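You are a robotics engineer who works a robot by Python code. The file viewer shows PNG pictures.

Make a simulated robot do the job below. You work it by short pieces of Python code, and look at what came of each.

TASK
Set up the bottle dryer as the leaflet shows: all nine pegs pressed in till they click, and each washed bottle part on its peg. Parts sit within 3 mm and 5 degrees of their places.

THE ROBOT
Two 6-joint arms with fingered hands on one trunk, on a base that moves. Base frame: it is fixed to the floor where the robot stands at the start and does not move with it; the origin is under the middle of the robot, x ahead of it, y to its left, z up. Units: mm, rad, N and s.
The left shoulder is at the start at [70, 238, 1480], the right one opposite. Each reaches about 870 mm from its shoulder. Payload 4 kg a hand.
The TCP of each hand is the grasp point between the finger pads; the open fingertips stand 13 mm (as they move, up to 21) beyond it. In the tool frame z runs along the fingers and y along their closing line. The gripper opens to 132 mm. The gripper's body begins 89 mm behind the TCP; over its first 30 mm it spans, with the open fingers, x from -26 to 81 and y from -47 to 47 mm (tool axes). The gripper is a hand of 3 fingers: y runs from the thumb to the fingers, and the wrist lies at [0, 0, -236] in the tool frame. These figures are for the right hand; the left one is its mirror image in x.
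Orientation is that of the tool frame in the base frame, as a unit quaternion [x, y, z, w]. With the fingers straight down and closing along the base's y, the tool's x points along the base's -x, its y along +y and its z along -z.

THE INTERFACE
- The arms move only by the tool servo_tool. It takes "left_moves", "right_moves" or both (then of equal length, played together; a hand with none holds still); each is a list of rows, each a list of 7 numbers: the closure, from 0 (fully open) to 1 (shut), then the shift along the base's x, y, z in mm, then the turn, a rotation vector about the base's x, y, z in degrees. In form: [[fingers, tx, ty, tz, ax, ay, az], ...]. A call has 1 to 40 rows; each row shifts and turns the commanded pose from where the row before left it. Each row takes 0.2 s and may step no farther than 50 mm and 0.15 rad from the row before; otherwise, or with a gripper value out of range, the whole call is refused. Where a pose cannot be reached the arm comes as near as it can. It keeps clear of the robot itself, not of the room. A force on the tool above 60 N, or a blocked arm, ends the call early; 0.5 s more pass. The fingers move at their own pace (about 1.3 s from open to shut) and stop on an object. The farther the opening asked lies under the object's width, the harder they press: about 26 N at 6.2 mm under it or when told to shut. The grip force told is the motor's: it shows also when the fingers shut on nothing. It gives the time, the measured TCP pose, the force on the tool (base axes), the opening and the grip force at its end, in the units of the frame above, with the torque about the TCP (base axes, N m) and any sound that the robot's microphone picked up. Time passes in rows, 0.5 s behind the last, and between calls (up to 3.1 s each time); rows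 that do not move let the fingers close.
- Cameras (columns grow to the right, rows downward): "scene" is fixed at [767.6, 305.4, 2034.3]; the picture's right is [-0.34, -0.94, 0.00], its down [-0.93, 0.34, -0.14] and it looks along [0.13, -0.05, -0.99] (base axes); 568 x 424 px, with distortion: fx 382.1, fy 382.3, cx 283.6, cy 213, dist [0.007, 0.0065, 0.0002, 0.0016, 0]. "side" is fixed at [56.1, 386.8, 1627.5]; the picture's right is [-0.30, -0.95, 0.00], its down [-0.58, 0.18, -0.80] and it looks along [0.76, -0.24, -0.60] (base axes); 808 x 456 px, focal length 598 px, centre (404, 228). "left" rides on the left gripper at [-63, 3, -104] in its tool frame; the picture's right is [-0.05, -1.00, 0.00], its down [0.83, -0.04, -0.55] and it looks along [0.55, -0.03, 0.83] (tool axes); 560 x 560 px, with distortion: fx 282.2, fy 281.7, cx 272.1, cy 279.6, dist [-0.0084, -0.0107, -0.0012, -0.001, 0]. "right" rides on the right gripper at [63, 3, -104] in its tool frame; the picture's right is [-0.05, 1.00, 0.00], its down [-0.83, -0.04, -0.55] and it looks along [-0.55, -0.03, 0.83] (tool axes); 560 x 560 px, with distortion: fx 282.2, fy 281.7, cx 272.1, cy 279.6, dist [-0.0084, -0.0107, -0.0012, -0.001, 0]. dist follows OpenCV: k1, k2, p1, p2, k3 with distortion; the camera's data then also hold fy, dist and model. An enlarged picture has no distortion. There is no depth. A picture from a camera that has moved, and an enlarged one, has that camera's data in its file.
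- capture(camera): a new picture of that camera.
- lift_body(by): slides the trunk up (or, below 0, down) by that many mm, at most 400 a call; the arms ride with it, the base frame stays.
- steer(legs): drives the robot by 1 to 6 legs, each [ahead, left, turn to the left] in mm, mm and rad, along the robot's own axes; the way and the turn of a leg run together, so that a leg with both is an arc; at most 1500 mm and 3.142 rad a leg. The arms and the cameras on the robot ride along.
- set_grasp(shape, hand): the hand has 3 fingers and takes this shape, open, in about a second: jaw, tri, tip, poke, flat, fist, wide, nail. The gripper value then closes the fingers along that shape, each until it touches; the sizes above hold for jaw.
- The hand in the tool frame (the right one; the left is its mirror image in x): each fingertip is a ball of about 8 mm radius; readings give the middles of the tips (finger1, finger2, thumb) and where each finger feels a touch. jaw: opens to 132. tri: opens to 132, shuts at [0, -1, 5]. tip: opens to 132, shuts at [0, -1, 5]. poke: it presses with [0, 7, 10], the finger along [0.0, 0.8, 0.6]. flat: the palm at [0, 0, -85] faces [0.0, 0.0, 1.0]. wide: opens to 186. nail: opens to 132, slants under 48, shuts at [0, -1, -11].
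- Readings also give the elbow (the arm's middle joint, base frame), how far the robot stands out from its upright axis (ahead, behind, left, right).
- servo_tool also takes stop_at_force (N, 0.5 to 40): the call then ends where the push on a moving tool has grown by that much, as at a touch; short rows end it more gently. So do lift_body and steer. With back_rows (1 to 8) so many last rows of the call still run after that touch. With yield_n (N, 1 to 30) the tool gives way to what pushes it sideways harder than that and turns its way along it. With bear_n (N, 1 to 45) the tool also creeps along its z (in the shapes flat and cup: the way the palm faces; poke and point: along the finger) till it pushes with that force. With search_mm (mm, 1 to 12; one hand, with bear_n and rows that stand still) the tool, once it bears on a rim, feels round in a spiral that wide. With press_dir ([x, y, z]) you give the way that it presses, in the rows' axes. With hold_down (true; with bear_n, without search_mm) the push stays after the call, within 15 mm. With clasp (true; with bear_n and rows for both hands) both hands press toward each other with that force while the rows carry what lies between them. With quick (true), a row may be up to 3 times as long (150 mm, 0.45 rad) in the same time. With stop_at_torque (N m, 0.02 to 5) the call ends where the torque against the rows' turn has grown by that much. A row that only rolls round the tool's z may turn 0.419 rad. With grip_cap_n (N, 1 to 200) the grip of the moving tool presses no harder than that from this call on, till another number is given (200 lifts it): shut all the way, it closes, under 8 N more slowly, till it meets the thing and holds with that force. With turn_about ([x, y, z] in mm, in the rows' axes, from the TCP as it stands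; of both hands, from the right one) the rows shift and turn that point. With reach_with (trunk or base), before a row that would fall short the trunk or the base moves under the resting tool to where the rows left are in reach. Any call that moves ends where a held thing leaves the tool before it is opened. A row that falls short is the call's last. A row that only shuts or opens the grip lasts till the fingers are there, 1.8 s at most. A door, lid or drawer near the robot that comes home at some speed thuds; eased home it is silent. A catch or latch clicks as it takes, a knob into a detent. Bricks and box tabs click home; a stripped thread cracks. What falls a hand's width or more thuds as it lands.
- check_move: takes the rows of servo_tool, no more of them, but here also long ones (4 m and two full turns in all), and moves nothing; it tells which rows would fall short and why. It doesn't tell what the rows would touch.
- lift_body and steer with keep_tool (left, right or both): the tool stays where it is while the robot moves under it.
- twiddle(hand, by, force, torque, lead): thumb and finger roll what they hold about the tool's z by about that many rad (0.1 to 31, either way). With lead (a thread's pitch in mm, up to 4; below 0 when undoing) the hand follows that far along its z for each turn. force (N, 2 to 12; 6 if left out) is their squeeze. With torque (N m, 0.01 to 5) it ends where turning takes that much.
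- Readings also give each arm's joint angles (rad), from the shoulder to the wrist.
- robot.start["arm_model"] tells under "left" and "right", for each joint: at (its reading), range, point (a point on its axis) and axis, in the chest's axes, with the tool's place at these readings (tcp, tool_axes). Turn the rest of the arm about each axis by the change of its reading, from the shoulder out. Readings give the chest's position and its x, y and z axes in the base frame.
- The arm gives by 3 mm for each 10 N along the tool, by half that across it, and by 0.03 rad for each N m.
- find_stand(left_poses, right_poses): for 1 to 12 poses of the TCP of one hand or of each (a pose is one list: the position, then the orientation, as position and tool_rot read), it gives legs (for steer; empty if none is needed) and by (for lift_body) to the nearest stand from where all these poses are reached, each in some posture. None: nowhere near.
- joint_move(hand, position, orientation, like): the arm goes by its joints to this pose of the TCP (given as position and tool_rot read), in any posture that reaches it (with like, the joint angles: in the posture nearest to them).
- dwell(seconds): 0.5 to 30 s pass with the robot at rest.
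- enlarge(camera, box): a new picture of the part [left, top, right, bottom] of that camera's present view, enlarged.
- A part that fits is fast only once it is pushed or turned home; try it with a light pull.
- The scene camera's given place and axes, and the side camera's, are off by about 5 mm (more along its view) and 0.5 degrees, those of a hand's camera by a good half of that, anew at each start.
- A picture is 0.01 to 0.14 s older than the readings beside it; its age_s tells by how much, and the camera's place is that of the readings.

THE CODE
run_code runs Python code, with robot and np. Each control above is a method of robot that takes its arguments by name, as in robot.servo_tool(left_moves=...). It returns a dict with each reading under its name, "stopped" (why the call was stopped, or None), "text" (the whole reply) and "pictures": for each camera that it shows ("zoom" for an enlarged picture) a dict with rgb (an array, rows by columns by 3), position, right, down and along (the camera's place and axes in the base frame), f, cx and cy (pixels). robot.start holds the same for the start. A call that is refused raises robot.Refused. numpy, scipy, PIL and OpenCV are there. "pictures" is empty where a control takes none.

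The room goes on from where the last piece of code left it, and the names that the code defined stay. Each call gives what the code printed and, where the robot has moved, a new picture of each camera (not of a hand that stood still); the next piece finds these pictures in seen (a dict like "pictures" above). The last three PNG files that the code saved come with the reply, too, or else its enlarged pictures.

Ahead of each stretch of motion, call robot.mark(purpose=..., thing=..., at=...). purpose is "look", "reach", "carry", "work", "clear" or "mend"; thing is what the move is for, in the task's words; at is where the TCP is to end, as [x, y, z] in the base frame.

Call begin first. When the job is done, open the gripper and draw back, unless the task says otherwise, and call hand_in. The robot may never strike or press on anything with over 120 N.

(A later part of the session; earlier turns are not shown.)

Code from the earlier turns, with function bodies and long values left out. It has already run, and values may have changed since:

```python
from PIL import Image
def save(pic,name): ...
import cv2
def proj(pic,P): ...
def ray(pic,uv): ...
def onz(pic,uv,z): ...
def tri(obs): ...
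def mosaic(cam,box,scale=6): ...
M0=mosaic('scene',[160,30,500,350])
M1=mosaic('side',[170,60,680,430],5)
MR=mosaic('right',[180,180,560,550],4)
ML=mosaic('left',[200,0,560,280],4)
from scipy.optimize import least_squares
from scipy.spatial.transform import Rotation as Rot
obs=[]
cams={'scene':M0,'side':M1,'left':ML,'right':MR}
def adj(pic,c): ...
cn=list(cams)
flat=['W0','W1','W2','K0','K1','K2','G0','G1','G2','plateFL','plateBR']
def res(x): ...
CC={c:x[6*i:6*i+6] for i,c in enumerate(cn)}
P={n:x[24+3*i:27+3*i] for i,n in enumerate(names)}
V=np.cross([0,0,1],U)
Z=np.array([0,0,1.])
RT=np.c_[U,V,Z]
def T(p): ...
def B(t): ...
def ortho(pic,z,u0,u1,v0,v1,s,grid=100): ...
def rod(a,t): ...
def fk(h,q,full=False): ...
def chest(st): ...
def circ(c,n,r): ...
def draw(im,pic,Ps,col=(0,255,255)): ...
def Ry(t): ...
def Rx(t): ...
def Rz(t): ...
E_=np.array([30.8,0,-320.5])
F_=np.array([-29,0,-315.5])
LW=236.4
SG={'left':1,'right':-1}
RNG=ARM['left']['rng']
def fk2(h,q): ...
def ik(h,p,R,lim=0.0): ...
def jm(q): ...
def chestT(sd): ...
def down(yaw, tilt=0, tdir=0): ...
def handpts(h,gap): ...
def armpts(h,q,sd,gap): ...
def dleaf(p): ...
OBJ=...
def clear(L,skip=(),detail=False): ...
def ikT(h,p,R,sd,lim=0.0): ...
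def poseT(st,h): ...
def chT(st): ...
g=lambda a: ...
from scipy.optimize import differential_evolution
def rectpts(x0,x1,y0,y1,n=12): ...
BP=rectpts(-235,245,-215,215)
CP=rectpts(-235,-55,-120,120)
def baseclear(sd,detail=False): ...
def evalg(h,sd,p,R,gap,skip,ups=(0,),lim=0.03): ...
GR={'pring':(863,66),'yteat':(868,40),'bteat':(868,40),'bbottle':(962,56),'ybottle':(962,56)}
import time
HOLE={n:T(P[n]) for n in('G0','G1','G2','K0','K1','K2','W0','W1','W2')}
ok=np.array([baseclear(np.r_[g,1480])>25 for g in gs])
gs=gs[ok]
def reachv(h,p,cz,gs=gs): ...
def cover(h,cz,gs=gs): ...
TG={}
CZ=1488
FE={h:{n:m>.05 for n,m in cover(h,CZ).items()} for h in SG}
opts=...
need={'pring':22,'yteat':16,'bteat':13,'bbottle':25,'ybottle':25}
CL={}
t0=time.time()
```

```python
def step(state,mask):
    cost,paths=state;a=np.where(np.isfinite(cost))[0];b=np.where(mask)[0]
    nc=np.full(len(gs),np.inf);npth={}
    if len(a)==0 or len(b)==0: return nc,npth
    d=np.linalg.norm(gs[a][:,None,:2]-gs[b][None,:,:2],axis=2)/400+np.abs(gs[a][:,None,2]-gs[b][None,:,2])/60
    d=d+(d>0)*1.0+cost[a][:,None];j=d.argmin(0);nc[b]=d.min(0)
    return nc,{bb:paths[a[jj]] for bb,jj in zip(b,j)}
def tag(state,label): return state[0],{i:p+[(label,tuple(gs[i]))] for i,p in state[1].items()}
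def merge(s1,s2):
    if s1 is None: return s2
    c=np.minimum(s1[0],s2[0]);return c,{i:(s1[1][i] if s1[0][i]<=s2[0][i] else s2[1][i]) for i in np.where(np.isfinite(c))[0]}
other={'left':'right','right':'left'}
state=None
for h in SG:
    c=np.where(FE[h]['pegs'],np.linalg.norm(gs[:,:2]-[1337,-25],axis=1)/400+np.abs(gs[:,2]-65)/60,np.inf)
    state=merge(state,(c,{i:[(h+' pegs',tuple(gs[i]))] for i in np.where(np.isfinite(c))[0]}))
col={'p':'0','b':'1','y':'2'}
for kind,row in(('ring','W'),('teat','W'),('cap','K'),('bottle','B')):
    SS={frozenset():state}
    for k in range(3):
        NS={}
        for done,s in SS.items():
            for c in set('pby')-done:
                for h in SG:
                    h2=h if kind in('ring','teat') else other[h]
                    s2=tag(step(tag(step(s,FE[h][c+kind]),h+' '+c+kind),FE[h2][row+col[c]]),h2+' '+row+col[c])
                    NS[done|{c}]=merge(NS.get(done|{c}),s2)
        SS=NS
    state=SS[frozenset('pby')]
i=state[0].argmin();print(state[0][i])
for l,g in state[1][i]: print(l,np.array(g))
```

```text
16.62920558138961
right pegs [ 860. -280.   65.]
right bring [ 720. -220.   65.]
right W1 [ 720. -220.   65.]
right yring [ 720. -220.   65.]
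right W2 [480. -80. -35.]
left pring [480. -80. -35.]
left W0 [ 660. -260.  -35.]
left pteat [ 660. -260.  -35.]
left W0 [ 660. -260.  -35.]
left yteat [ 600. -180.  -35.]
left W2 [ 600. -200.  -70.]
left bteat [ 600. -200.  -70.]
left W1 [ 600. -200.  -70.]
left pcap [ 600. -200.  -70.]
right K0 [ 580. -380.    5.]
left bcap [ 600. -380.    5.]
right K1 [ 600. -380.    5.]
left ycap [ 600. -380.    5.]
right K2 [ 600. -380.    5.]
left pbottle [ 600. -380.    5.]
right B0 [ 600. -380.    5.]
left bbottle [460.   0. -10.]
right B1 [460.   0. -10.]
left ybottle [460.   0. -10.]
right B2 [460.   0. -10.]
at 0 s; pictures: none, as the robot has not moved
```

```python
pegset='g0 g1 g2 k0 k1 k2 w0 w1 w2 G0 G1 G2 K0 K1 K2 W0 W1 W2'.split()
for cz in (1480,):
  for h in SG:
    C=cover(h,cz);m=np.min([C[n] for n in pegset],axis=0)
    for i in np.argsort(-m)[:14]: print(h,cz,gs[i],m[i].round(2),{n:C[n][i].round(2) for n in('yring','bring','bcap','pteat')},round(baseclear(np.r_[gs[i],0])))
```

```text
left 1480 [ 720. -300.  -45.] 0.19 {'yring': np.float64(-0.24), 'bring': np.float64(-0.46), 'bcap': np.float64(-1.0), 'pteat': np.float64(-1.0)} 55
left 1480 [ 760. -300.  -40.] 0.17 {'yring': np.float64(-0.29), 'bring': np.float64(-0.46), 'bcap': np.float64(-1.0), 'pteat': np.float64(-1.0)} 42
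left 1480 [ 680. -300.  -50.] 0.16 {'yring': np.float64(-0.2), 'bring': np.float64(-0.45), 'bcap': np.float64(-1.0), 'pteat': np.float64(-1.0)} 44
left 1480 [ 660. -300.  -50.] 0.16 {'yring': np.float64(-0.2), 'bring': np.float64(-0.44), 'bcap': np.float64(-1.0), 'pteat': np.float64(-1.0)} 28
left 1480 [ 700. -300.  -45.] 0.16 {'yring': np.float64(-0.24), 'bring': np.float64(-0.46), 'bcap': np.float64(-1.0), 'pteat': np.float64(-1.0)} 57
left 1480 [ 680. -280.  -50.] 0.15 {'yring': np.float64(-0.12), 'bring': np.float64(-0.44), 'bcap': np.float64(-1.0), 'pteat': np.float64(-1.0)} 56
left 1480 [ 800. -300.  -35.] 0.15 {'yring': np.float64(-0.34), 'bring': np.float64(-0.4), 'bcap': np.float64(-1.0), 'pteat': np.float64(-1.0)} 31
left 1480 [ 760. -280.  -40.] 0.15 {'yring': np.float64(-0.2), 'bring': np.float64(-0.46), 'bcap': np.float64(-1.0), 'pteat': np.float64(-1.0)} 27
left 1480 [ 740. -300.  -40.] 0.14 {'yring': np.float64(-0.28), 'bring': np.float64(-0.49), 'bcap': np.float64(-1.0), 'pteat': np.float64(-1.0)} 55
left 1480 [ 720. -280.  -45.] 0.14 {'yring': np.float64(-0.16), 'bring': np.float64(-0.46), 'bcap': np.float64(-1.0), 'pteat': np.float64(-1.0)} 41
left 1480 [ 600. -260.  -60.] 0.13 {'yring': np.float64(0.01), 'bring': np.float64(-0.4), 'bcap': np.float64(-0.19), 'pteat': np.float64(-0.51)} 28
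left 1480 [ 780. -300.  -35.] 0.12 {'yring': np.float64(-0.34), 'bring': np.float64(-0.48), 'bcap': np.float64(-1.0), 'pteat': np.float64(-1.0)} 43
left 1480 [ 640. -280.  -55.] 0.12 {'yring': np.float64(-0.09), 'bring': np.float64(-0.42), 'bcap': np.float64(-1.0), 'pteat': np.float64(-1.0)} 40
left 1480 [ 680. -320.  -50.] 0.11 {'yring': np.float64(-0.28), 'bring': np.float64(-0.46), 'bcap': np.float64(-1.0), 'pteat': np.float64(-1.0)} 37
right 1480 [ 840. -300.   60.] 0.21 {'yring': np.float64(-0.46), 'bring': np.float64(-0.4), 'bcap': np.float64(0.25), 'pteat': np.float64(-0.29)} 54
right 1480 [ 800. -300.   55.] 0.2 {'yring': np.float64(-0.45), 'bring': np.float64(-0.33), 'bcap': np.float64(0.21), 'pteat': np.float64(-0.23)} 61
right 1480 [ 840. -280.   60.] 0.2 {'yring': np.float64(-0.39), 'bring': np.float64(-0.38), 'bcap': np.float64(0.23), 'pteat': np.float64(-0.26)} 37
right 1480 [ 760. -300.   50.] 0.19 {'yring': np.float64(-0.44), 'bring': np.float64(-0.25), 'bcap': np.float64(0.16), 'pteat': np.float64(-0.17)} 72
right 1480 [ 700. -300.   45.] 0.19 {'yring': np.float64(-0.41), 'bring': np.float64(-0.1), 'bcap': np.float64(0.13), 'pteat': np.float64(-0.03)} 59
right 1480 [ 820. -300.   55.] 0.19 {'yring': np.float64(-0.49), 'bring': np.float64(-0.41), 'bcap': np.float64(0.2), 'pteat': np.float64(-0.31)} 50
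right 1480 [ 660. -300.   40.] 0.18 {'yring': np.float64(-0.42), 'bring': np.float64(-0.1), 'bcap': np.float64(0.09), 'pteat': np.float64(0.02)} 48
right 1480 [ 880. -280.   65.] 0.18 {'yring': np.float64(-0.42), 'bring': np.float64(-0.46), 'bcap': np.float64(0.21), 'pteat': np.float64(-0.33)} 33
right 1480 [ 620. -300.   35.] 0.18 {'yring': np.float64(-0.45), 'bring': np.float64(-0.15), 'bcap': np.float64(0.06), 'pteat': np.float64(0.03)} 32
right 1480 [ 860. -280.   60.] 0.18 {'yring': np.float64(-0.43), 'bring': np.float64(-0.47), 'bcap': np.float64(0.2), 'pteat': np.float64(-0.34)} 27
right 1480 [ 940. -280.   70.] 0.18 {'yring': np.float64(-0.5), 'bring': np.float64(-0.62), 'bcap': np.float64(0.07), 'pteat': np.float64(-0.49)} 26
right 1480 [ 880. -300.   65.] 0.18 {'yring': np.float64(-0.49), 'bring': np.float64(-0.47), 'bcap': np.float64(0.18), 'pteat': np.float64(-0.36)} 51
right 1480 [ 860. -300.   60.] 0.17 {'yring': np.float64(-0.51), 'bring': np.float64(-0.48), 'bcap': np.float64(0.17), 'pteat': np.float64(-0.37)} 44
right 1480 [ 720. -300.   45.] 0.17 {'yring': np.float64(-0.44), 'bring': np.float64(-0.18), 'bcap': np.float64(0.11), 'pteat': np.float64(-0.11)} 76
at 0 s; pictures: none, as the robot has not moved
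```

```python
cur=robot.start
HA=np.arctan2(V[1],V[0])
def stand(st=None):
    st=st or cur;x,y,a=st['robot x, y, heading'];t=T([x,y,0])
    return np.array([t[0],t[1],np.degrees(a-HA),st['chest position'][2]])
def Vm(t):
    if abs(t)<1e-6: return np.eye(2)
    return np.array([[np.sin(t),-(1-np.cos(t))],[1-np.cos(t),np.sin(t)]])/t
def plan_drive(ways,skip=(),s0=None,qs=None):
    s=stand() if s0 is None else np.array(s0,float);legs=[];worst=[];bw=(999,)
    for w in ways:
        th=np.radians(w[2]-s[2]);R=Rz(np.radians(90+s[2]))[:2,:2]
        l=np.linalg.solve(Vm(th),R.T@(np.array(w[:2])-s[:2]));legs.append([float(l[0]),float(l[1]),float(th)])
        for t in np.linspace(0,1,16):
            sd=np.r_[s[:2]+R@Vm(th*t)@l*t,s[2]+np.degrees(th*t),s[3]]
            D=baseclear(sd,True);k=min(D,key=D.get);bw=min(bw,(round(D[k]),k,tuple(sd.round())))
            for h in SG:
                q=np.array(cur[h+'_joint angles']) if qs is None else qs[h]
                worst.append((clear(armpts(h,q,sd,cur[h+'_finger_gap']),skip,1)[0],h,tuple(sd.round())))
        s=np.r_[w,s[3]]
    print('base',bw[:2],np.array(bw[2]),'arms',[min(w for w in worst if w[1]==h)[:2] for h in SG])
    return legs
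def upd(r,show=True):
    global cur
    cur=r
    if show: print(r['text'])
    return r
legs=plan_drive([(1030,-315,61),(830,-295,58)]);print(legs)
robot.mark(purpose='reach',thing='green peg',at=[float(a) for a in B([646,381,950])])
r=upd(robot.steer(legs=legs));print(stand())
```

```text
base (12, 'leg1') [ 937. -307.   60. 1480.] arms [((162.3, 'lwall', 41), 'left'), ((114.8, 'g2', 29), 'right')]
[[143.61908481979796, 395.6441593996749, -0.07659067216790791], [182.49744559598983, 84.28471702575588, -0.05235987755982989]]
time: 4.5
left_position: [962.2, 601.1, 1084.1]
left_tool_rot: [0.066, 0.998, 0.0, 0.0]
left_ft_force: [-0.1, 0.4, 0.3]
left_moment: [0.02, 0.0, 0.01]
left_finger_gap: 132.2
left_finger_force: 0.0
left_shape: jaw
left_fingertips: [[-11.7, 74.3, 5.3], [11.8, 73.8, 4.6], [0.0, -75.4, 3.7]]
left_joint angles: [0.592, -0.038, 0.0, 1.37, -0.033, -1.96, 1.58]
left_elbow: [658.9, 643.5, 1233.7]
right_position: [821.3, 182.6, 1055.9]
right_tool_rot: [0.066, 0.998, 0.001, -0.001]
right_ft_force: [0.1, 0.4, -0.6]
right_moment: [0.02, -0.02, -0.01]
right_finger_gap: 131.9
right_finger_force: 0.0
right_shape: jaw
right_fingertips: [[12.0, 73.4, 5.5], [-12.4, 73.6, 5.3], [-0.2, -74.5, 3.6]]
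right_joint angles: [0.302, -0.086, 0.0, 1.716, -0.091, -2.014, -1.585]
right_elbow: [520.4, 226.5, 1187.6]
trunk travel left (down, up): [-926.0, 14.0]
robot x, y, heading: [358.4, 460.9, -0.134]
stands out: [668.0, 271.0, 306.0, 297.0]
chest position: [363.0, 457.0, 1479.6]
chest axes: [[0.9913, -0.1315, -0.0038], [0.1315, 0.9913, -0.0005], [0.0038, 0.0, 1.0]]
[ 818.97 -294.03   57.6  1479.6 ]
at 5 s; pictures: scene, right, left, side
```

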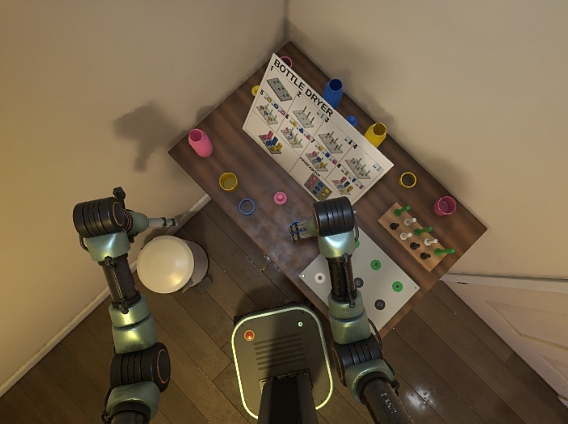

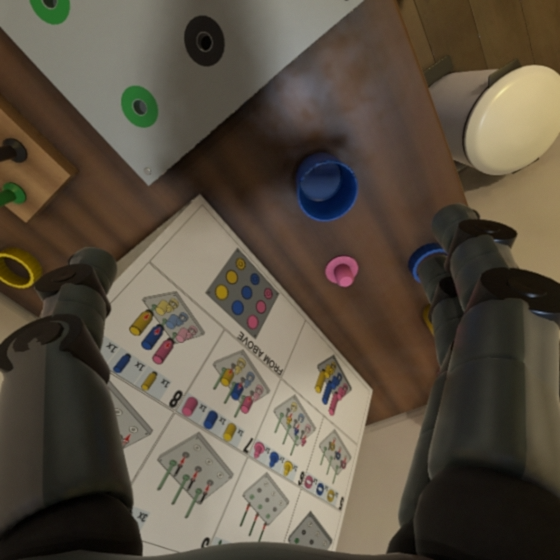

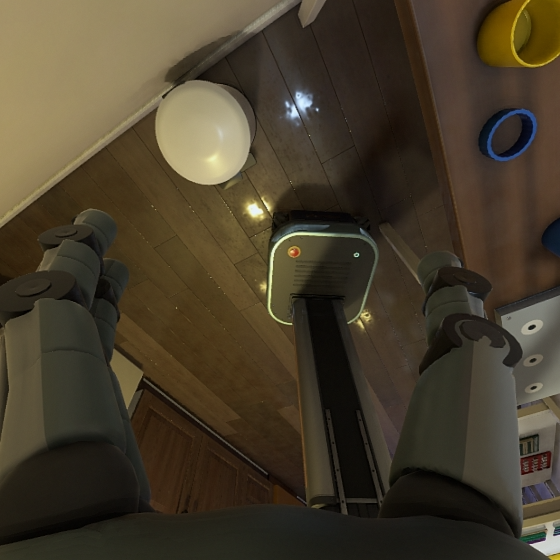

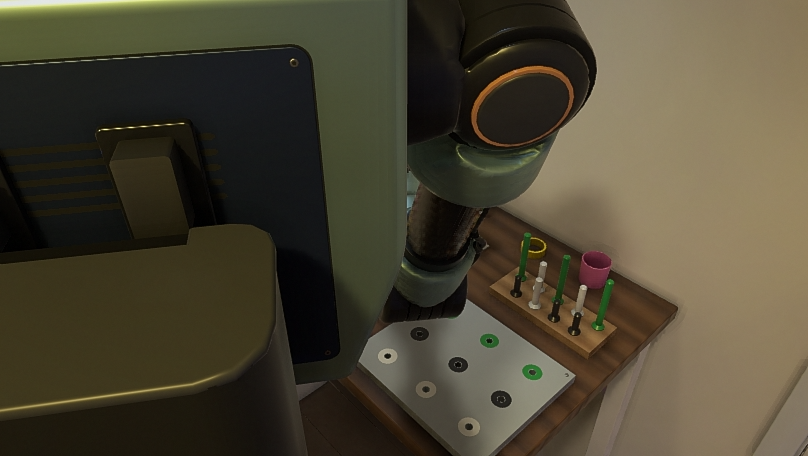

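```python
from scipy.ndimage import map_coordinates, gaussian_filter1d
SIZE={'scene':(568,424),'side':(808,456),'left':(560,560),'right':(560,560)}
# camera corrections: fixed cams in table axes, hand cams in the camera's own axes
def toT(pic):
    q=dict(pic);q['position']=T(pic['position'])
    for a in('right','down','along'): q[a]=np.array(pic[a])@RT
    Rm=Rot.from_matrix(np.c_[q['right'],q['down'],q['along']]).as_matrix();q['right'],q['down'],q['along']=Rm.T
    return q
def corr(q,c):
    Rm=np.c_[q['right'],q['down'],q['along']];o=dict(q);o['position']=q['position']+Rm@c[:3]
    o['right'],o['down'],o['along']=(Rm@Rot.from_rotvec(c[3:]).as_matrix()).T;o['raw']=(q['position'],Rm)
    return o
CAL={}
for c in cn:
    Rm=np.c_[cams[c]['right'],cams[c]['down'],cams[c]['along']];CAL[c]=np.r_[Rm.T@CC[c][:3],Rm.T@CC[c][3:]]
def cap(cam): 
    p=corr(toT(robot.capture(camera=cam)['pictures'][cam]),CAL[cam]);p['cam']=cam;return p
def zoom(cam,pts,base=None,pad=6,minw=None):
    base=base or cap(cam);W,H=SIZE[cam];pts=np.atleast_2d(pts)
    if ((pts-base['position'])@base['along']).min()<5: return None
    uv=proj(base,pts);lo=uv.min(0)-pad;hi=uv.max(0)+pad;c=(lo+hi)/2
    if not(0<c[0]<W and 0<c[1]<H): return None
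    w=min(W,max(hi[0]-lo[0],(hi[1]-lo[1])*W/H,minw or W/6));h=w*H/W
    x0=np.clip(c[0]-w/2,0,W-w);y0=np.clip(c[1]-h/2,0,H-h)
    z=robot.enlarge(camera=cam,box=[int(x0),int(y0),int(x0+w),int(y0+h)])['pictures']['zoom']
    p=corr(toT(z),CAL[cam]);p['cam']=cam;p['ov']=p['rgb'].copy();return p
def basis(n):
    n=np.array(n,float)/np.linalg.norm(n);a=np.cross([0,1,0.] if abs(n[1])<.9 else [1.,0,0],n);a/=np.linalg.norm(a);return a,np.cross(n,a),n
def edges(pic,Pc,Nn,search,score=None,step=0.1):
    s=np.arange(-search,search+1e-6,step);Pp=Pc[:,None,:]+Nn[:,None,:]*s[None,:,None]
    uv=proj(pic,Pp.reshape(-1,3));H,W=pic['rgb'].shape[:2]
    ins=((uv[:,0]>1)&(uv[:,0]<W-2)&(uv[:,1]>1)&(uv[:,1]<H-2)).reshape(len(Pc),-1).all(1)
    im=pic['rgb'].astype(np.float32)
    im=np.sqrt(im+4)*16 if score is None else score(im)[...,None]
    pr=np.stack([map_coordinates(im[...,k],[uv[:,1],uv[:,0]],order=1,mode='nearest') for k in range(im.shape[2])],-1).reshape(len(Pc),len(s),-1)
    g=gaussian_filter1d(pr,2,axis=1,order=1)
    g=np.linalg.norm(g,axis=2) if score is None else -g[...,0]
    g[:,:2]=0;g[:,-2:]=0;j=g.argmax(1)
    return s[j],np.where(ins,g.max(1),0)
def dots(pic,Ps,col):
    if 'ov' in pic:
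        for p in proj(pic,Ps): cv2.circle(pic['ov'],(int(p[0]*16),int(p[1]*16)),20,col,-1,cv2.LINE_AA,4)
def fitcirc(pic,c,r,n=Z,search=(4,1.5),score=None,fixr=False,arc=None,tol=.3):
    a,b,n=basis(n);c=np.array(c,float);t=np.linspace(0,2*np.pi,120,endpoint=False) if arc is None else np.radians(np.linspace(arc[0],arc[1],80))
    Nn=np.cos(t)[:,None]*a+np.sin(t)[:,None]*b;rng=np.random.default_rng(0)
    for sr in search:
        s,g=edges(pic,c+r*Nn,Nn,sr,score);E=c+(r+s)[:,None]*Nn;ok=g>max(.15*np.percentile(g,80),.3)
        if ok.sum()<15: return None
        A=np.c_[np.cos(t),np.sin(t),np.ones(len(t))][:,:2 if fixr else 3];idx=np.where(ok)[0];best=None
        for _ in range(150):
            k=rng.choice(idx,A.shape[1],replace=False)
            if abs(np.linalg.det(A[k]))<.1: continue
            x=np.linalg.solve(A[k],s[k]);inl=ok&(np.abs(A@x-s)<tol+.04*sr)
            if best is None or inl.sum()>best.sum(): best=inl
        if best is None: return None
        x=np.linalg.lstsq(A[best],s[best],rcond=None)[0];c=c+x[0]*a+x[1]*b
        if not fixr: r=r+x[2]
    dots(pic,E[best],(255,0,0));dots(pic,c,(255,255,0))
    return c,r,best.mean()
def fitcyl(pic,p0,p1,r0,r1=None,search=(4,1.2),score=None):
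    # silhouette fit; moves p0,p1 only across the line of sight
    p0=np.array(p0,float);p1=np.array(p1,float);r1=r0 if r1 is None else r1;t=np.linspace(0,1,30);rng=np.random.default_rng(0);dr=0
    for sr in search:
        ax=(p1-p0)/np.linalg.norm(p1-p0);vv=pic['position']-p0;vv-=ax*(vv@ax);D=np.linalg.norm(vv);vv/=D;sx=np.cross(ax,vv)
        C=p0+t[:,None]*(p1-p0);rr=r0+(r1-r0)*t+dr;sn=rr/D;cs=np.sqrt(1-sn*sn)
        Nn=np.vstack([sn[:,None]*vv+cs[:,None]*sx,sn[:,None]*vv-cs[:,None]*sx]);Pc=np.vstack([C,C])+np.r_[rr,rr][:,None]*Nn
        s,g=edges(pic,Pc,Nn,sr,score);ok=g>max(.12*np.percentile(g,80),.2);sg=np.r_[cs,-cs];tt=np.r_[t,t]
        A=np.c_[sg*(1-tt),sg*tt,np.ones(60)];idx=np.where(ok)[0];best=None
        if len(idx)<10: return None
        for _ in range(200):
            k=rng.choice(idx,3,replace=False)
            if abs(np.linalg.det(A[k]))<.2: continue
            x=np.linalg.solve(A[k],s[k]);inl=ok&(np.abs(A@x-s)<.2+.03*sr)
            if best is None or inl.sum()>best.sum(): best=inl
        if best is None: return None
        x=np.linalg.lstsq(A[best],s[best],rcond=None)[0];p0=p0+x[0]*sx;p1=p1+x[1]*sx;dr+=x[2]
    dots(pic,(Pc+s[:,None]*Nn)[best],(255,0,0))
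    return p0,p1,dr,best.mean(),sx
def sheet(ims,name='a.png',w=400,cols=4):
    ims=[cv2.resize(i,(w,int(w*i.shape[0]/i.shape[1])),interpolation=cv2.INTER_AREA) for i in ims];h=max(i.shape[0] for i in ims);cols=min(cols,len(ims))
    out=np.zeros((h*((len(ims)+cols-1)//cols),w*cols,3),np.uint8)
    for k,i in enumerate(ims): out[k//cols*h:k//cols*h+i.shape[0],k%cols*w:k%cols*w+w]=i
    Image.fromarray(out).save(name)
OBS=[]  # (cam,viewid,rawpos,rawR,name,normalised xy)
def addobs(pic,vid,name,X):
    Rm=np.c_[pic['right'],pic['down'],pic['along']];d=(X-pic['position'])@Rm
    OBS.append((pic['cam'],vid,pic['raw'][0],pic['raw'][1],name,d[:2]/d[2]))
def lookholes(cam,vid,names=None,pic0=None,minq=.55,add=True,search=(5,1.5)):
    base=pic0 or cap(cam);ims=[];out={}
    for n in names or HOLE:
        z=pic0 or zoom(cam,circ(HOLE[n],Z,21),base)
        if z is None: continue
        f=fitcirc(z,HOLE[n],RH,search=search)
        if f is None or f[2]<minq or abs(f[1]-RH)>.7: continue
        print(cam,n,f[0][:2]-HOLE[n][:2],round(f[1],2),round(f[2],2));out[n]=f[0]
        if add: addobs(z,vid,n,f[0])
        if 'ov' in z: ims.append(z['ov'])
    lookholes.ims=ims
    return out
RH=16.
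for c,p in(('scene',M0),('left',ML),('right',MR),('side',M1)):
    q=corr(toT(p),CAL[c]);q['cam']=c;lookholes(c,c+'0',pic0=q)
ims=[]
for c in('right','left','side','scene'): lookholes(c,c+('0' if c in('side','scene') else '1'));ims+=lookholes.ims
sheet(ims,w=300,cols=6)
```

```text
scene G0 [-0.16 -0.14] 15.9 1.0
scene G1 [ 0.08 -0.01] 15.91 1.0
scene G2 [ 0.05 -0.04] 15.89 1.0
scene K0 [ 0.13 -0.28] 15.9 1.0
scene K1 [ 0.08 -0.12] 15.91 1.0
scene K2 [0.03 0.  ] 15.86 1.0
scene W0 [-0.05 -0.19] 15.99 1.0
scene W1 [ 0.13 -0.08] 15.89 0.69
left G1 [ 0.03 -0.11] 15.94 1.0
left G2 [ 0.04 -0.07] 15.95 1.0
left K1 [-0.01 -0.18] 15.92 1.0
left K2 [-0.14 -0.03] 15.93 1.0
left W0 [ 0.01 -0.08] 15.94 0.81
left W1 [-0.04 -0.15] 15.96 1.0
left W2 [ 0.04 -0.23] 15.97 1.0
right K2 [-0.04 -0.03] 15.84 0.77
side K0 [ 0.01 -0.11] 15.86 0.75
side W0 [-0.14 -0.08] 16.01 1.0
side W1 [0.16 0.01] 15.99 0.69
right G0 [3.89 0.66] 15.98 1.0
right K0 [4.23 0.24] 15.97 1.0
left W0 [5.09 0.85] 16.09 1.0
left W1 [5.53 0.7 ] 16.07 1.0
left W2 [6.47 0.65] 16.07 1.0
side G1 [0.02 0.33] 15.94 1.0
side G2 [0.15 0.42] 15.92 1.0
side K0 [ 0.1  -0.12] 15.93 1.0
side K1 [0.11 0.18] 15.94 1.0
side K2 [0.18 0.43] 15.92 1.0
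side W0 [-0.12 -0.09] 16.01 1.0
side W1 [0.2  0.04] 16.0 1.0
side W2 [0.53 0.11] 16.0 1.0
scene G1 [-0.05  0.08] 15.9 1.0
scene G2 [-0.13 -0.06] 15.89 1.0
scene K1 [-0.02 -0.08] 15.9 0.72
scene K2 [-0.11  0.03] 15.89 1.0
scene W0 [-0.04 -0.16] 16.0 1.0
at 5 s; pictures: a.png
```

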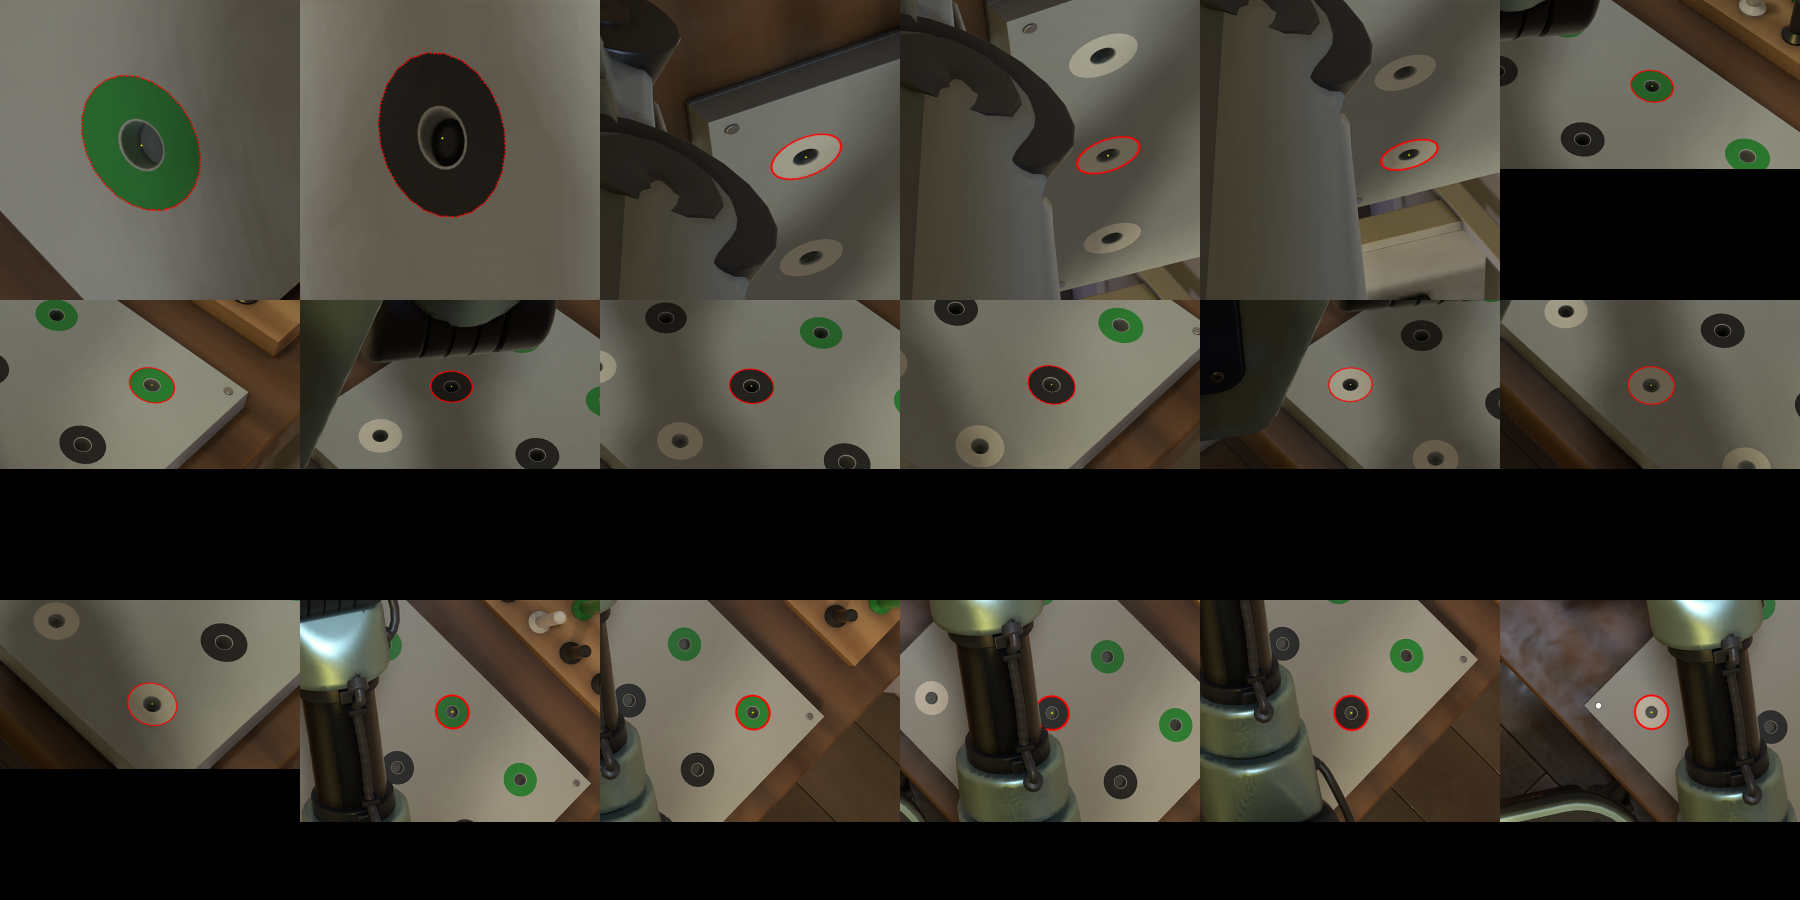

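```python
for c,n,uv in obs:
    if n in HOLE: continue
    p=cams[c];q=corr(toT(p),np.zeros(6))
    OBS.append((c,c+'0',q['raw'][0],q['raw'][1],n,np.array([(uv[0]-p['cx'])/p['f'],(uv[1]-p['cy'])/p['f']])))
PT={n:T(P[n]) for n in P}
VST={'left0':0,'right0':0,'left1':1,'right1':1};SID=1
GROUPS=[flat,['g0top','g1top','g2top'],['w0top','w1top','w2top'],['k0top','k1top','k2top'],['ybottleTop','bbottleTop','pinkbottleTop'],['ycapTop','pcapTop'],['yringTop','bringTop'],['tableFL','tableBR'],['leafTL','leafTR']]
EXTRA=[]
def bundle(verbose=True):
    global CAL,SOFF,VOFF
    nm=sorted({o[4] for o in OBS});vs=sorted({o[1] for o in OBS if o[0] in SG});ss=sorted({VST[v] for v in vs})
    ci=np.array([cn.index(o[0]) for o in OBS]);ni=np.array([nm.index(o[4]) for o in OBS]);vi=np.array([vs.index(o[1]) if o[0] in SG else -1 for o in OBS]);si=np.array([ss.index(VST[o[1]]) if o[0] in SG else -1 for o in OBS])
    p0=np.array([o[2] for o in OBS]);R0=np.array([o[3] for o in OBS]);xy=np.array([o[5] for o in OBS])
    sg=np.array([(.0005 if o[0] in SG else .0002)*(1 if o[4] in HOLE else 3)*(3 if o[4][:4] in('tabl','leaf') else 1) for o in OBS])
    a=24;b=a+3*len(nm);c=b+6*len(vs)
    def res(x):
        C=x[:a].reshape(4,6);X=x[a:b].reshape(-1,3);Vw=np.vstack([x[b:c].reshape(-1,6),np.zeros(6)]);S=np.vstack([x[c:].reshape(-1,3),np.zeros(3)])
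        Xo=X[ni];s=S[si];Xo=Xo+np.c_[s[:,0]-s[:,2]*(Xo[:,1]-141),s[:,1]+s[:,2]*(Xo[:,0]-711),0*s[:,0]]
        cc=C[ci]+Vw[vi];d=np.einsum('ni,nij->nj',Xo-p0,R0)-cc[:,:3];d=Rot.from_rotvec(-cc[:,3:]).apply(d)
        r=[((d[:,:2]/d[:,2:]-xy)/sg[:,None]).ravel()]
        r.append((C/(np.array([1,1,.55,.55])[:,None]*[4,4,5,.006,.006,.006])).ravel())
        r.append((Vw[:-1]/[.3,.3,.3,.0012,.0012,.0012]).ravel());r.append((S[:-1]/[.7,.7,.001]).ravel())
        for g in GROUPS:
            z=np.array([X[nm.index(n),2] for n in g if n in nm]);r.append((z-z.mean())/.15)
        for n,k,v,s_ in EXTRA: r.append([(X[nm.index(n),k]-v)/s_])
        return np.concatenate(r)
    x0=np.r_[np.concatenate([CAL[k] for k in cn]),np.concatenate([PT[n] for n in nm]),np.zeros(6*len(vs)+3*len(ss))]
    so=least_squares(res,x0,loss='soft_l1',f_scale=2,x_scale='jac');x=so.x
    CAL={k:x[6*i:6*i+6] for i,k in enumerate(cn)}
    for i,n in enumerate(nm): PT[n]=x[a+3*i:a+3*i+3]
    for n in HOLE: HOLE[n]=PT[n]
    VOFF={v:x[b+6*i:b+6*i+6] for i,v in enumerate(vs)};SOFF={s:x[c+3*i:c+3*i+3] for i,s in enumerate(ss)}
    sdv=np.sqrt(np.diag(np.linalg.inv(so.jac.T@so.jac)))
    if verbose:
        print('rms',np.sqrt(np.mean(so.fun**2)).round(2))
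        for i,k in enumerate(cn): print(k,CAL[k][:3],np.degrees(CAL[k][3:]),'sd',sdv[6*i:6*i+3],np.degrees(sdv[6*i+3:6*i+6]))
        print('stands',{s:v*[1,1,1000] for s,v in SOFF.items()})
        for n in('G0','G2','W0','W2','g0top','k2top'): i=nm.index(n);print(n,PT[n],sdv[a+3*i:a+3*i+3])
bundle()

from scipy.interpolate import PchipInterpolator
def clo(gap): return float(np.clip(1-gap/132,0,1))
CMD={h:dict(zip('pR',poseT(cur,h)),c=0.) for h in SG}
def sync(h): CMD[h]['p'],CMD[h]['R']=poseT(cur,h)
def path(h,ways,v=42,w=.125,n=None,start=None):
    # ways: (p,R or None,closure or None); smooth curve, eased at both ends
    s=start or CMD[h];Ps=[np.array(s['p'],float)];Rs=[s['R']];Cs=[s['c']]
    for p,R,c in ways: Ps.append(Ps[-1] if p is None else np.array(p,float));Rs.append(Rs[-1] if R is None else R);Cs.append(Cs[-1] if c is None else c)
    Q=[Rot.from_matrix(R).as_quat() for R in Rs]
    for i in range(1,len(Q)):
        if Q[i]@Q[i-1]<0: Q[i]=-Q[i]
    d=[max(np.linalg.norm(Ps[i+1]-Ps[i])/v,2*np.arccos(min(1,Q[i]@Q[i+1]))/w,abs(Cs[i+1]-Cs[i])*6.5,.05) for i in range(len(Ps)-1)]
    t=np.r_[0,np.cumsum(d)];F=PchipInterpolator(t,np.c_[Ps,Q,Cs])
    N=n or max(1,int(np.ceil(t[-1]+(1.5 if t[-1]>1 else 0))))
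    while True:
        sp=np.ones(N)
        if N>=3: sp[0]=.5;sp[-1]=.4
        if N>=6: sp[1]=.85;sp[-1]=.25;sp[-2]=.65
        Y=F(np.r_[0,np.cumsum(sp)]/sp.sum()*t[-1]);RR=Rot.from_quat(Y[:,3:7])
        if n or(np.linalg.norm(np.diff(Y[:,:3],axis=0),axis=1).max()<49 and (RR[1:]*RR[:-1].inv()).magnitude().max()<.147): break
        N+=1
    return [dict(p=Y[i,:3],R=RR[i].as_matrix(),c=float(np.clip(Y[i,7],0,1))) for i in range(1,N+1)]
def torows(h,tr):
    prev=CMD[h];rows=[]
    for s in tr:
        rows.append([s['c']]+[float(a) for a in RT@(s['p']-prev['p'])]+[float(a) for a in np.degrees(RT@Rot.from_matrix(s['R']@prev['R'].T).as_rotvec())]);prev=s
    return rows
HELD={'left':None,'right':None}   # spheres in the tool frame
def check(h,tr,skip=(),sd=None,q=None,verbose=True,each=False):
    sd=chT(cur) if sd is None else sd;q=np.array(cur[h+'_joint angles']) if q is None else q;wc=(999,);wj=(9,);dq=0;Ls=[]
    for i,s in enumerate(tr):
        qs=ikT(h,s['p'],s['R'],sd,-.6)
        if not qs: print(h,'row',i,'out of reach',s['p']);wj=(-9,i);Ls.append(None);continue
        q2=min(qs,key=lambda a:np.abs(a-q).sum());dq=max(dq,np.abs(q2-q).max());q=q2
        m=np.minimum(q-RNG[:,0],RNG[:,1]-q);m[2]=9;wj=min(wj,(round(float(m.min()),2),'j%d'%m.argmin(),i))
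        L=armpts(h,q,sd,132*(1-s['c']))
        if HELD[h] is not None: Hh=HELD[h].copy();Hh[:,:3]=Hh[:,:3]@s['R'].T+s['p'];L=np.vstack([L,Hh])
        Ls.append(L);c=clear(L,skip,1)[0];wc=min(wc,c+(i,))
        if each: print(i,s['p'].round(),q,c)
    if verbose: print(h,len(tr),'rows; clearance',wc,'joint margin',wj,'max dq',round(dq,2),'q end',q)
    check.Ls=Ls;check.q=q
    return wc[0],wj[0]
def brief(r,hs):
    for h in hs:
        p,R=poseT(r,h);e=np.degrees(Rot.from_matrix(R@CMD[h]['R'].T).as_rotvec())
        print(h,'t',r['time'],'p',p,'err',p-CMD[h]['p'],e,'F',np.array(r[h+'_ft_force'])@RT,'gap',r[h+'_finger_gap'],'grip',r[h+'_finger_force'],'stop',r['stopped'])
    known=('time','left_','right_','trunk','robot x','stands','chest')
    for l in r['text'].split('\n'):
        if l.strip() and (not l.startswith(known) or 'touch' in l or 'feel' in l): print('  >',l)
def run(trs,**kw):
    global cur
    N=max(len(t) for t in trs.values());trs={h:t+[t[-1]]*(N-len(t)) for h,t in trs.items()}
    for a in range(0,N,40):
        r=robot.servo_tool(**{h+'_moves':torows(h,t[a:a+40]) for h,t in trs.items()},**kw);cur=r
        for h,t in trs.items(): CMD[h]=dict(t[min(a+39,N-1)])
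        if r['stopped']: break
    brief(r,trs)
    if r['stopped'] or 'bear_n' in kw:
        for h in trs: sync(h)
    return r
def go(h,ways,skip=(),minc=4,v=42,w=.125,n=None,**kw):
    tr=path(h,ways,v,w,n);c,j=check(h,tr,skip)
    assert c>=minc and j>-.03,'path not clear'
    return run({h:tr},**kw)
def mark(purpose,thing,at): robot.mark(purpose=purpose,thing=thing,at=[round(float(a),1) for a in B(at)])
RP=down(-90)
g=PT['g0top']
tr=path('right',[((600,290,1035),down(-100),clo(70)),((g[0],g[1],1005),RP,clo(40))]);check('right',tr,each=True)
print(robot.check_move(right_moves=torows('right',tr))['text'])
```

```text
rms 0.37
scene [ 0.72  1.21 -0.98] [-0.59  0.07 -0.4 ] sd [2.73 2.96 2.59] [0.15 0.13 0.1 ]
side [ 0.6  -2.02  4.45] [-0.12  0.12  0.08] sd [2.13 2.21 2.59] [0.1  0.1  0.07]
left [ 1.19  3.66 -0.57] [-0.02 -0.02 -0.16] sd [1.66 2.18 1.72] [0.11 0.11 0.11]
right [ 2.57 -0.05  5.  ] [-0.2  -0.15  0.1 ] sd [1.71 1.63 2.18] [0.11 0.12 0.1 ]
stands {0: array([-0.36,  0.04,  0.26]), 1: array([ 0.34,  0.03, -0.14])}
G0 [621.54 216.01 870.71] [1.86 1.78 2.13]
G2 [801.31 216.29 870.72] [1.89 1.78 2.14]
W0 [621.86  68.23 870.73] [1.85 1.74 2.13]
W2 [801.53  68.54 870.69] [1.88 1.76 2.13]
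g0top [646.83 378.8  974.45] [1.92 1.83 2.1 ]
k2top [793.88 338.92 911.54] [1.93 1.83 2.15]
0 [ 527.  170. 1055.] [ 0.31 -0.01  0.    1.7  -0.01 -2.01 -1.63] (95.7, 'leaf', 29)
1 [ 547.  201. 1052.] [ 0.31  0.1   0.    1.69  0.11 -1.99 -1.71] (76.7, 'leaf', 29)
2 [ 569.  237. 1046.] [ 0.3   0.23  0.    1.66  0.24 -1.95 -1.81] (62.4, 'leaf', 29)
3 [ 591.  273. 1039.] [ 0.3   0.35  0.    1.6   0.35 -1.89 -1.91] (62.7, 'leaf', 29)
4 [ 611.  310. 1030.] [ 0.31  0.45  0.    1.51  0.44 -1.82 -2.03] (56.2, 'g0', 29)
5 [ 630.  346. 1018.] [ 0.33  0.52  0.    1.4   0.5  -1.74 -2.16] (32.7, 'g0', 29)
6 [ 642.  370. 1009.] [ 0.35  0.55  0.    1.3   0.52 -1.69 -2.26] (25.1, 'g0', 29)
7 [ 647.  379. 1005.] [ 0.36  0.56  0.    1.26  0.52 -1.66 -2.3 ] (25.5, 'g0', 29)
right 8 rows; clearance (25.1, 'g0', 29, 6) joint margin (-0.0, 'j5', 0) max dq 0.13 q end [ 0.36  0.56  0.    1.26  0.52 -1.66 -2.3 ]
every row is in reach
right fingertips at the last pose, as now bent (base frame): [[751.0, -17.0, 1000.0], [773.0, -7.0, 1000.0], [825.0, -147.0, 1001.0]]
at 5 s; pictures: scene, side
```

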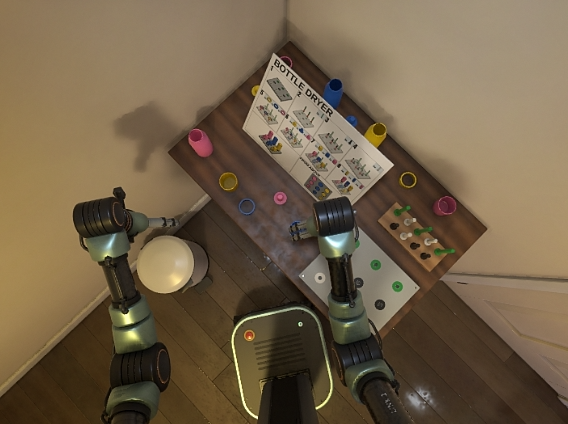

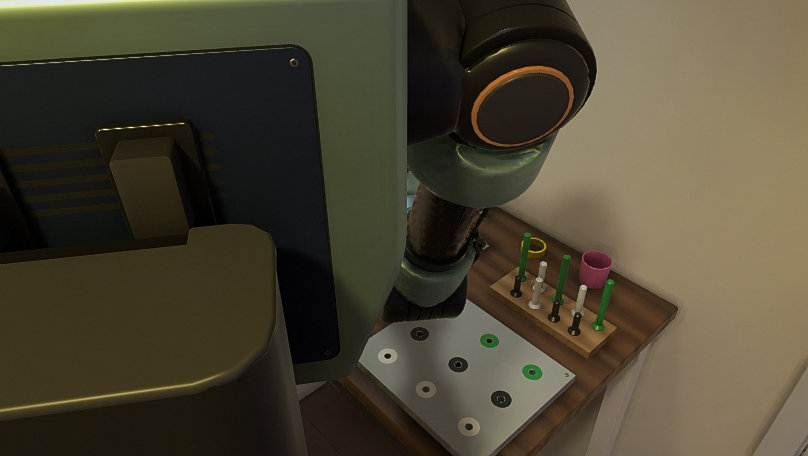

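```python
mark('reach','green peg',(g[0],g[1],955))
r=run({'right':tr});print(cur['right_fingertips'],cur['right_joint angles'],cur['chest position'])
b=cap('right');im=b['rgb'].copy()
for n in('g0','g1','g2','w0','w1','w2','k0','k1','k2'):
    t=PT[n+'top'];draw(im,b,np.array([t,[t[0],t[1],871]]),(255,0,0))
Image.fromarray(cv2.resize(im,None,fx=2,fy=2,interpolation=cv2.INTER_CUBIC)).save('a.png')
p,R=poseT(cur,'right')
save(zoom('side',[p+[0,0,-40],p+[0,0,130],p+[60,0,0],p-[60,0,0]]),'b.png')
```

```text
right t 7.3 p [ 650.41  377.77 1006.9 ] err [ 3.59 -1.03  1.9 ] [ 0.25  0.06 -0.13] F [ 1.68 -0.66  0.  ] gap 39.1 grip 0.0 stop None
  > right joints allow a turn about the tool's z of: [5.236, -0.698]
[[11.9, 28.1, 5.1], [-12.6, 26.9, 5.1], [0.6, -29.3, 3.9]] [0.339, 0.571, 0.0, 1.302, 0.536, -1.676, -2.278] [360.0, 454.5, 1479.9]
at 7 s; pictures: scene, right, side, a.png, b.png
```

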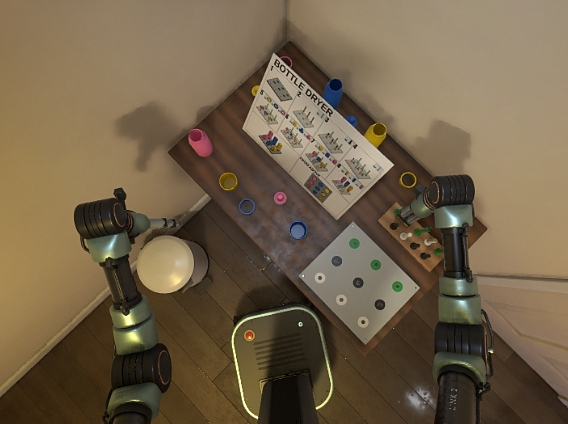

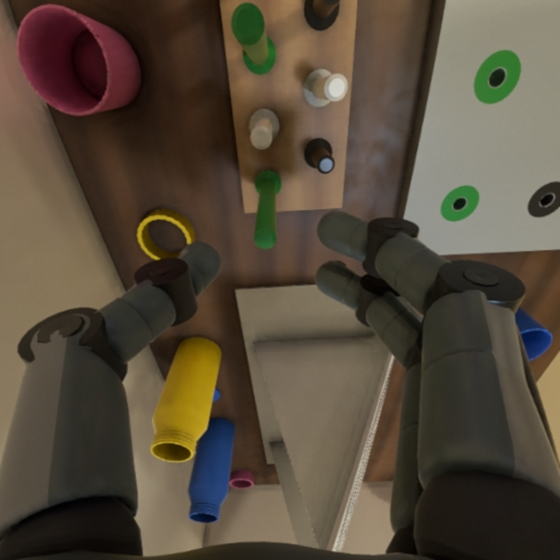

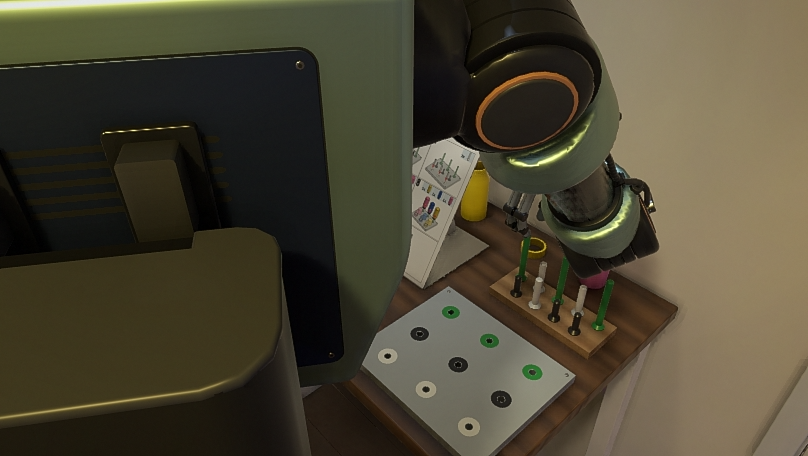

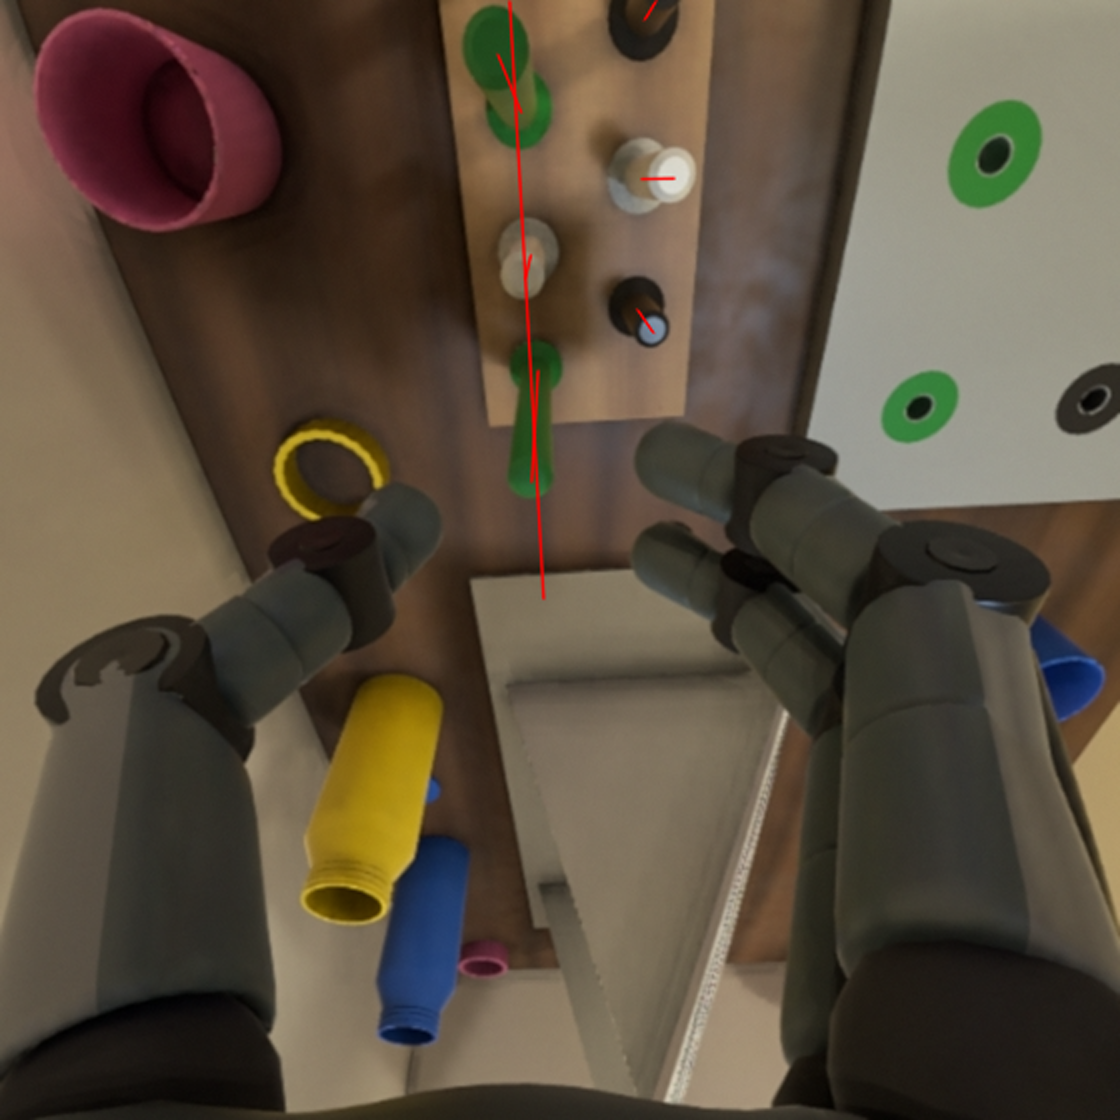

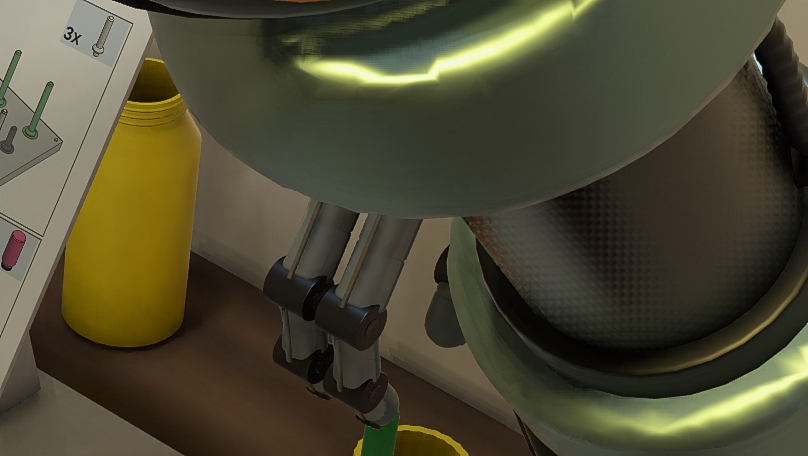

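```python
sync('right')
VST['right2']=SID;lookholes('right','right2');lookholes('scene','scene0');lookholes('side','side0')
bundle()
PEG=['g0','g1','g2','w0','w1','w2','k0','k1','k2']
ims=[]
for cam in('right','scene','side'):
  b=cap(cam)
  for n in PEG:
    t=PT[n+'top'];z=zoom(cam,[t+[8,8,0],t-[8,8,0],[t[0],t[1],865]],b,pad=10)
    if z is None: continue
    f=fitcyl(z,[t[0],t[1],882],t-[0,0,4],6,search=(2.5,1))
    if f: print(cam,n,(f[0]-t)[:2],(f[1]-t)[:2],round(f[2],2),round(f[3],2))
    if cam=='right': ims.append(z['ov'])
sheet(ims)
```

```text
right G0 [0.22 0.33] 15.85 1.0
right G1 [0.22 0.37] 15.84 1.0
right K0 [0.12 0.54] 15.81 0.72
scene G0 [-0.01  0.01] 15.81 1.0
scene G1 [-0.06  0.06] 15.81 1.0
scene G2 [-0.13 -0.07] 15.81 1.0
scene K0 [-0.01  0.07] 15.84 1.0
scene K1 [-0.05  0.05] 15.8 1.0
scene K2 [-0.07 -0.03] 15.8 1.0
scene W0 [0.01 0.02] 15.91 1.0
scene W1 [-0.01  0.08] 15.91 1.0
scene W2 [ 0.08 -0.05] 15.91 1.0
side G0 [ 0.08 -0.07] 15.83 1.0
side G1 [0.01 0.04] 15.83 1.0
side G2 [0.02 0.05] 15.83 1.0
side K0 [0.01 0.01] 15.82 1.0
side K1 [0.02 0.04] 15.83 1.0
side K2 [0.04 0.06] 15.83 1.0
side W0 [-0.02 -0.07] 15.91 1.0
side W1 [ 0.03 -0.  ] 15.9 1.0
side W2 [0.03 0.03] 15.91 1.0
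rms 0.35
scene [ 0.25  0.86 -1.05] [-0.59  0.07 -0.41] sd [2.58 2.71 2.56] [0.13 0.13 0.1 ]
side [ 0.45 -1.72  4.64] [-0.09  0.11  0.08] sd [1.94 2.04 2.43] [0.08 0.09 0.07]
left [ 1.06  3.35 -0.8 ] [-0.02 -0.03 -0.17] sd [1.29 1.64 1.66] [0.11 0.1  0.1 ]
right [2.58 0.12 5.33] [-0.22 -0.11  0.1 ] sd [1.16 1.38 1.82] [0.1  0.09 0.09]
stands {0: array([-0.37, -0.02,  0.25]), 1: array([ 0.33,  0.08, -0.14])}
G0 [621.1  216.03 870.64] [1.2  1.13 1.99]
G2 [800.89 216.36 870.63] [1.32 1.2  1.99]
W0 [621.43  68.26 870.65] [1.26 1.22 1.98]
W2 [801.16  68.57 870.61] [1.36 1.27 1.98]
g0top [646.37 378.89 974.38] [1.31 1.17 1.99]
k2top [793.47 339.   911.46] [1.36 1.22 2.03]
right g0 [0.04 0.28] [0.02 0.13] 0.01 0.98
right g1 [ 0.01 -0.03] [ 0.05 -0.12] -0.25 0.92
right w0 [0.17 0.5 ] [0.17 0.49] 0.12 1.0
right w1 [ 0.46 -0.02] [ 0.54 -0.02] -0.03 0.82
right k0 [ 0.21 -0.28] [ 0.23 -0.32] 0.07 0.88
scene g0 [-0.45  0.16] [-0.45  0.17] -1.06 0.48
scene g1 [ 0.45 -0.27] [-0.34  0.2 ] -0.27 0.72
scene g2 [-0.22  0.18] [ 1.19 -1.  ] -0.3 0.45
scene w0 [ 0.4  -0.18] [-1.16  0.53] 2.04 0.58
scene w1 [-0.02  0.01] [-0.01  0.  ] -0.01 0.87
scene w2 [-0.07  0.05] [-0.06  0.05] 0.05 0.82
scene k0 [ 0.44 -0.21] [ 0.55 -0.26] 0.01 0.8
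scene k1 [-0.09  0.07] [ 0.25 -0.19] 0.08 0.75
scene k2 [ 0.06 -0.05] [-0.28  0.25] 0.06 0.73
side g0 [0.23 0.15] [0.4  0.26] -0.17 0.83
side g1 [0.22 0.12] [0.36 0.19] -0.04 0.88
side g2 [0.24 0.1 ] [0.1  0.04] 0.04 0.95
side w0 [0.23 0.13] [0.21 0.13] 0.01 0.82
side w1 [0.1  0.06] [0.04 0.03] 0.0 0.98
side w2 [0.35 0.17] [0.34 0.16] -0.03 1.0
side k0 [0.25 0.16] [0.18 0.12] -0.27 0.83
side k1 [0.18 0.1 ] [0.06 0.03] -0.24 0.92
side k2 [0.2 0.1] [0.14 0.07] -0.24 1.0
at 7 s; pictures: a.png
```

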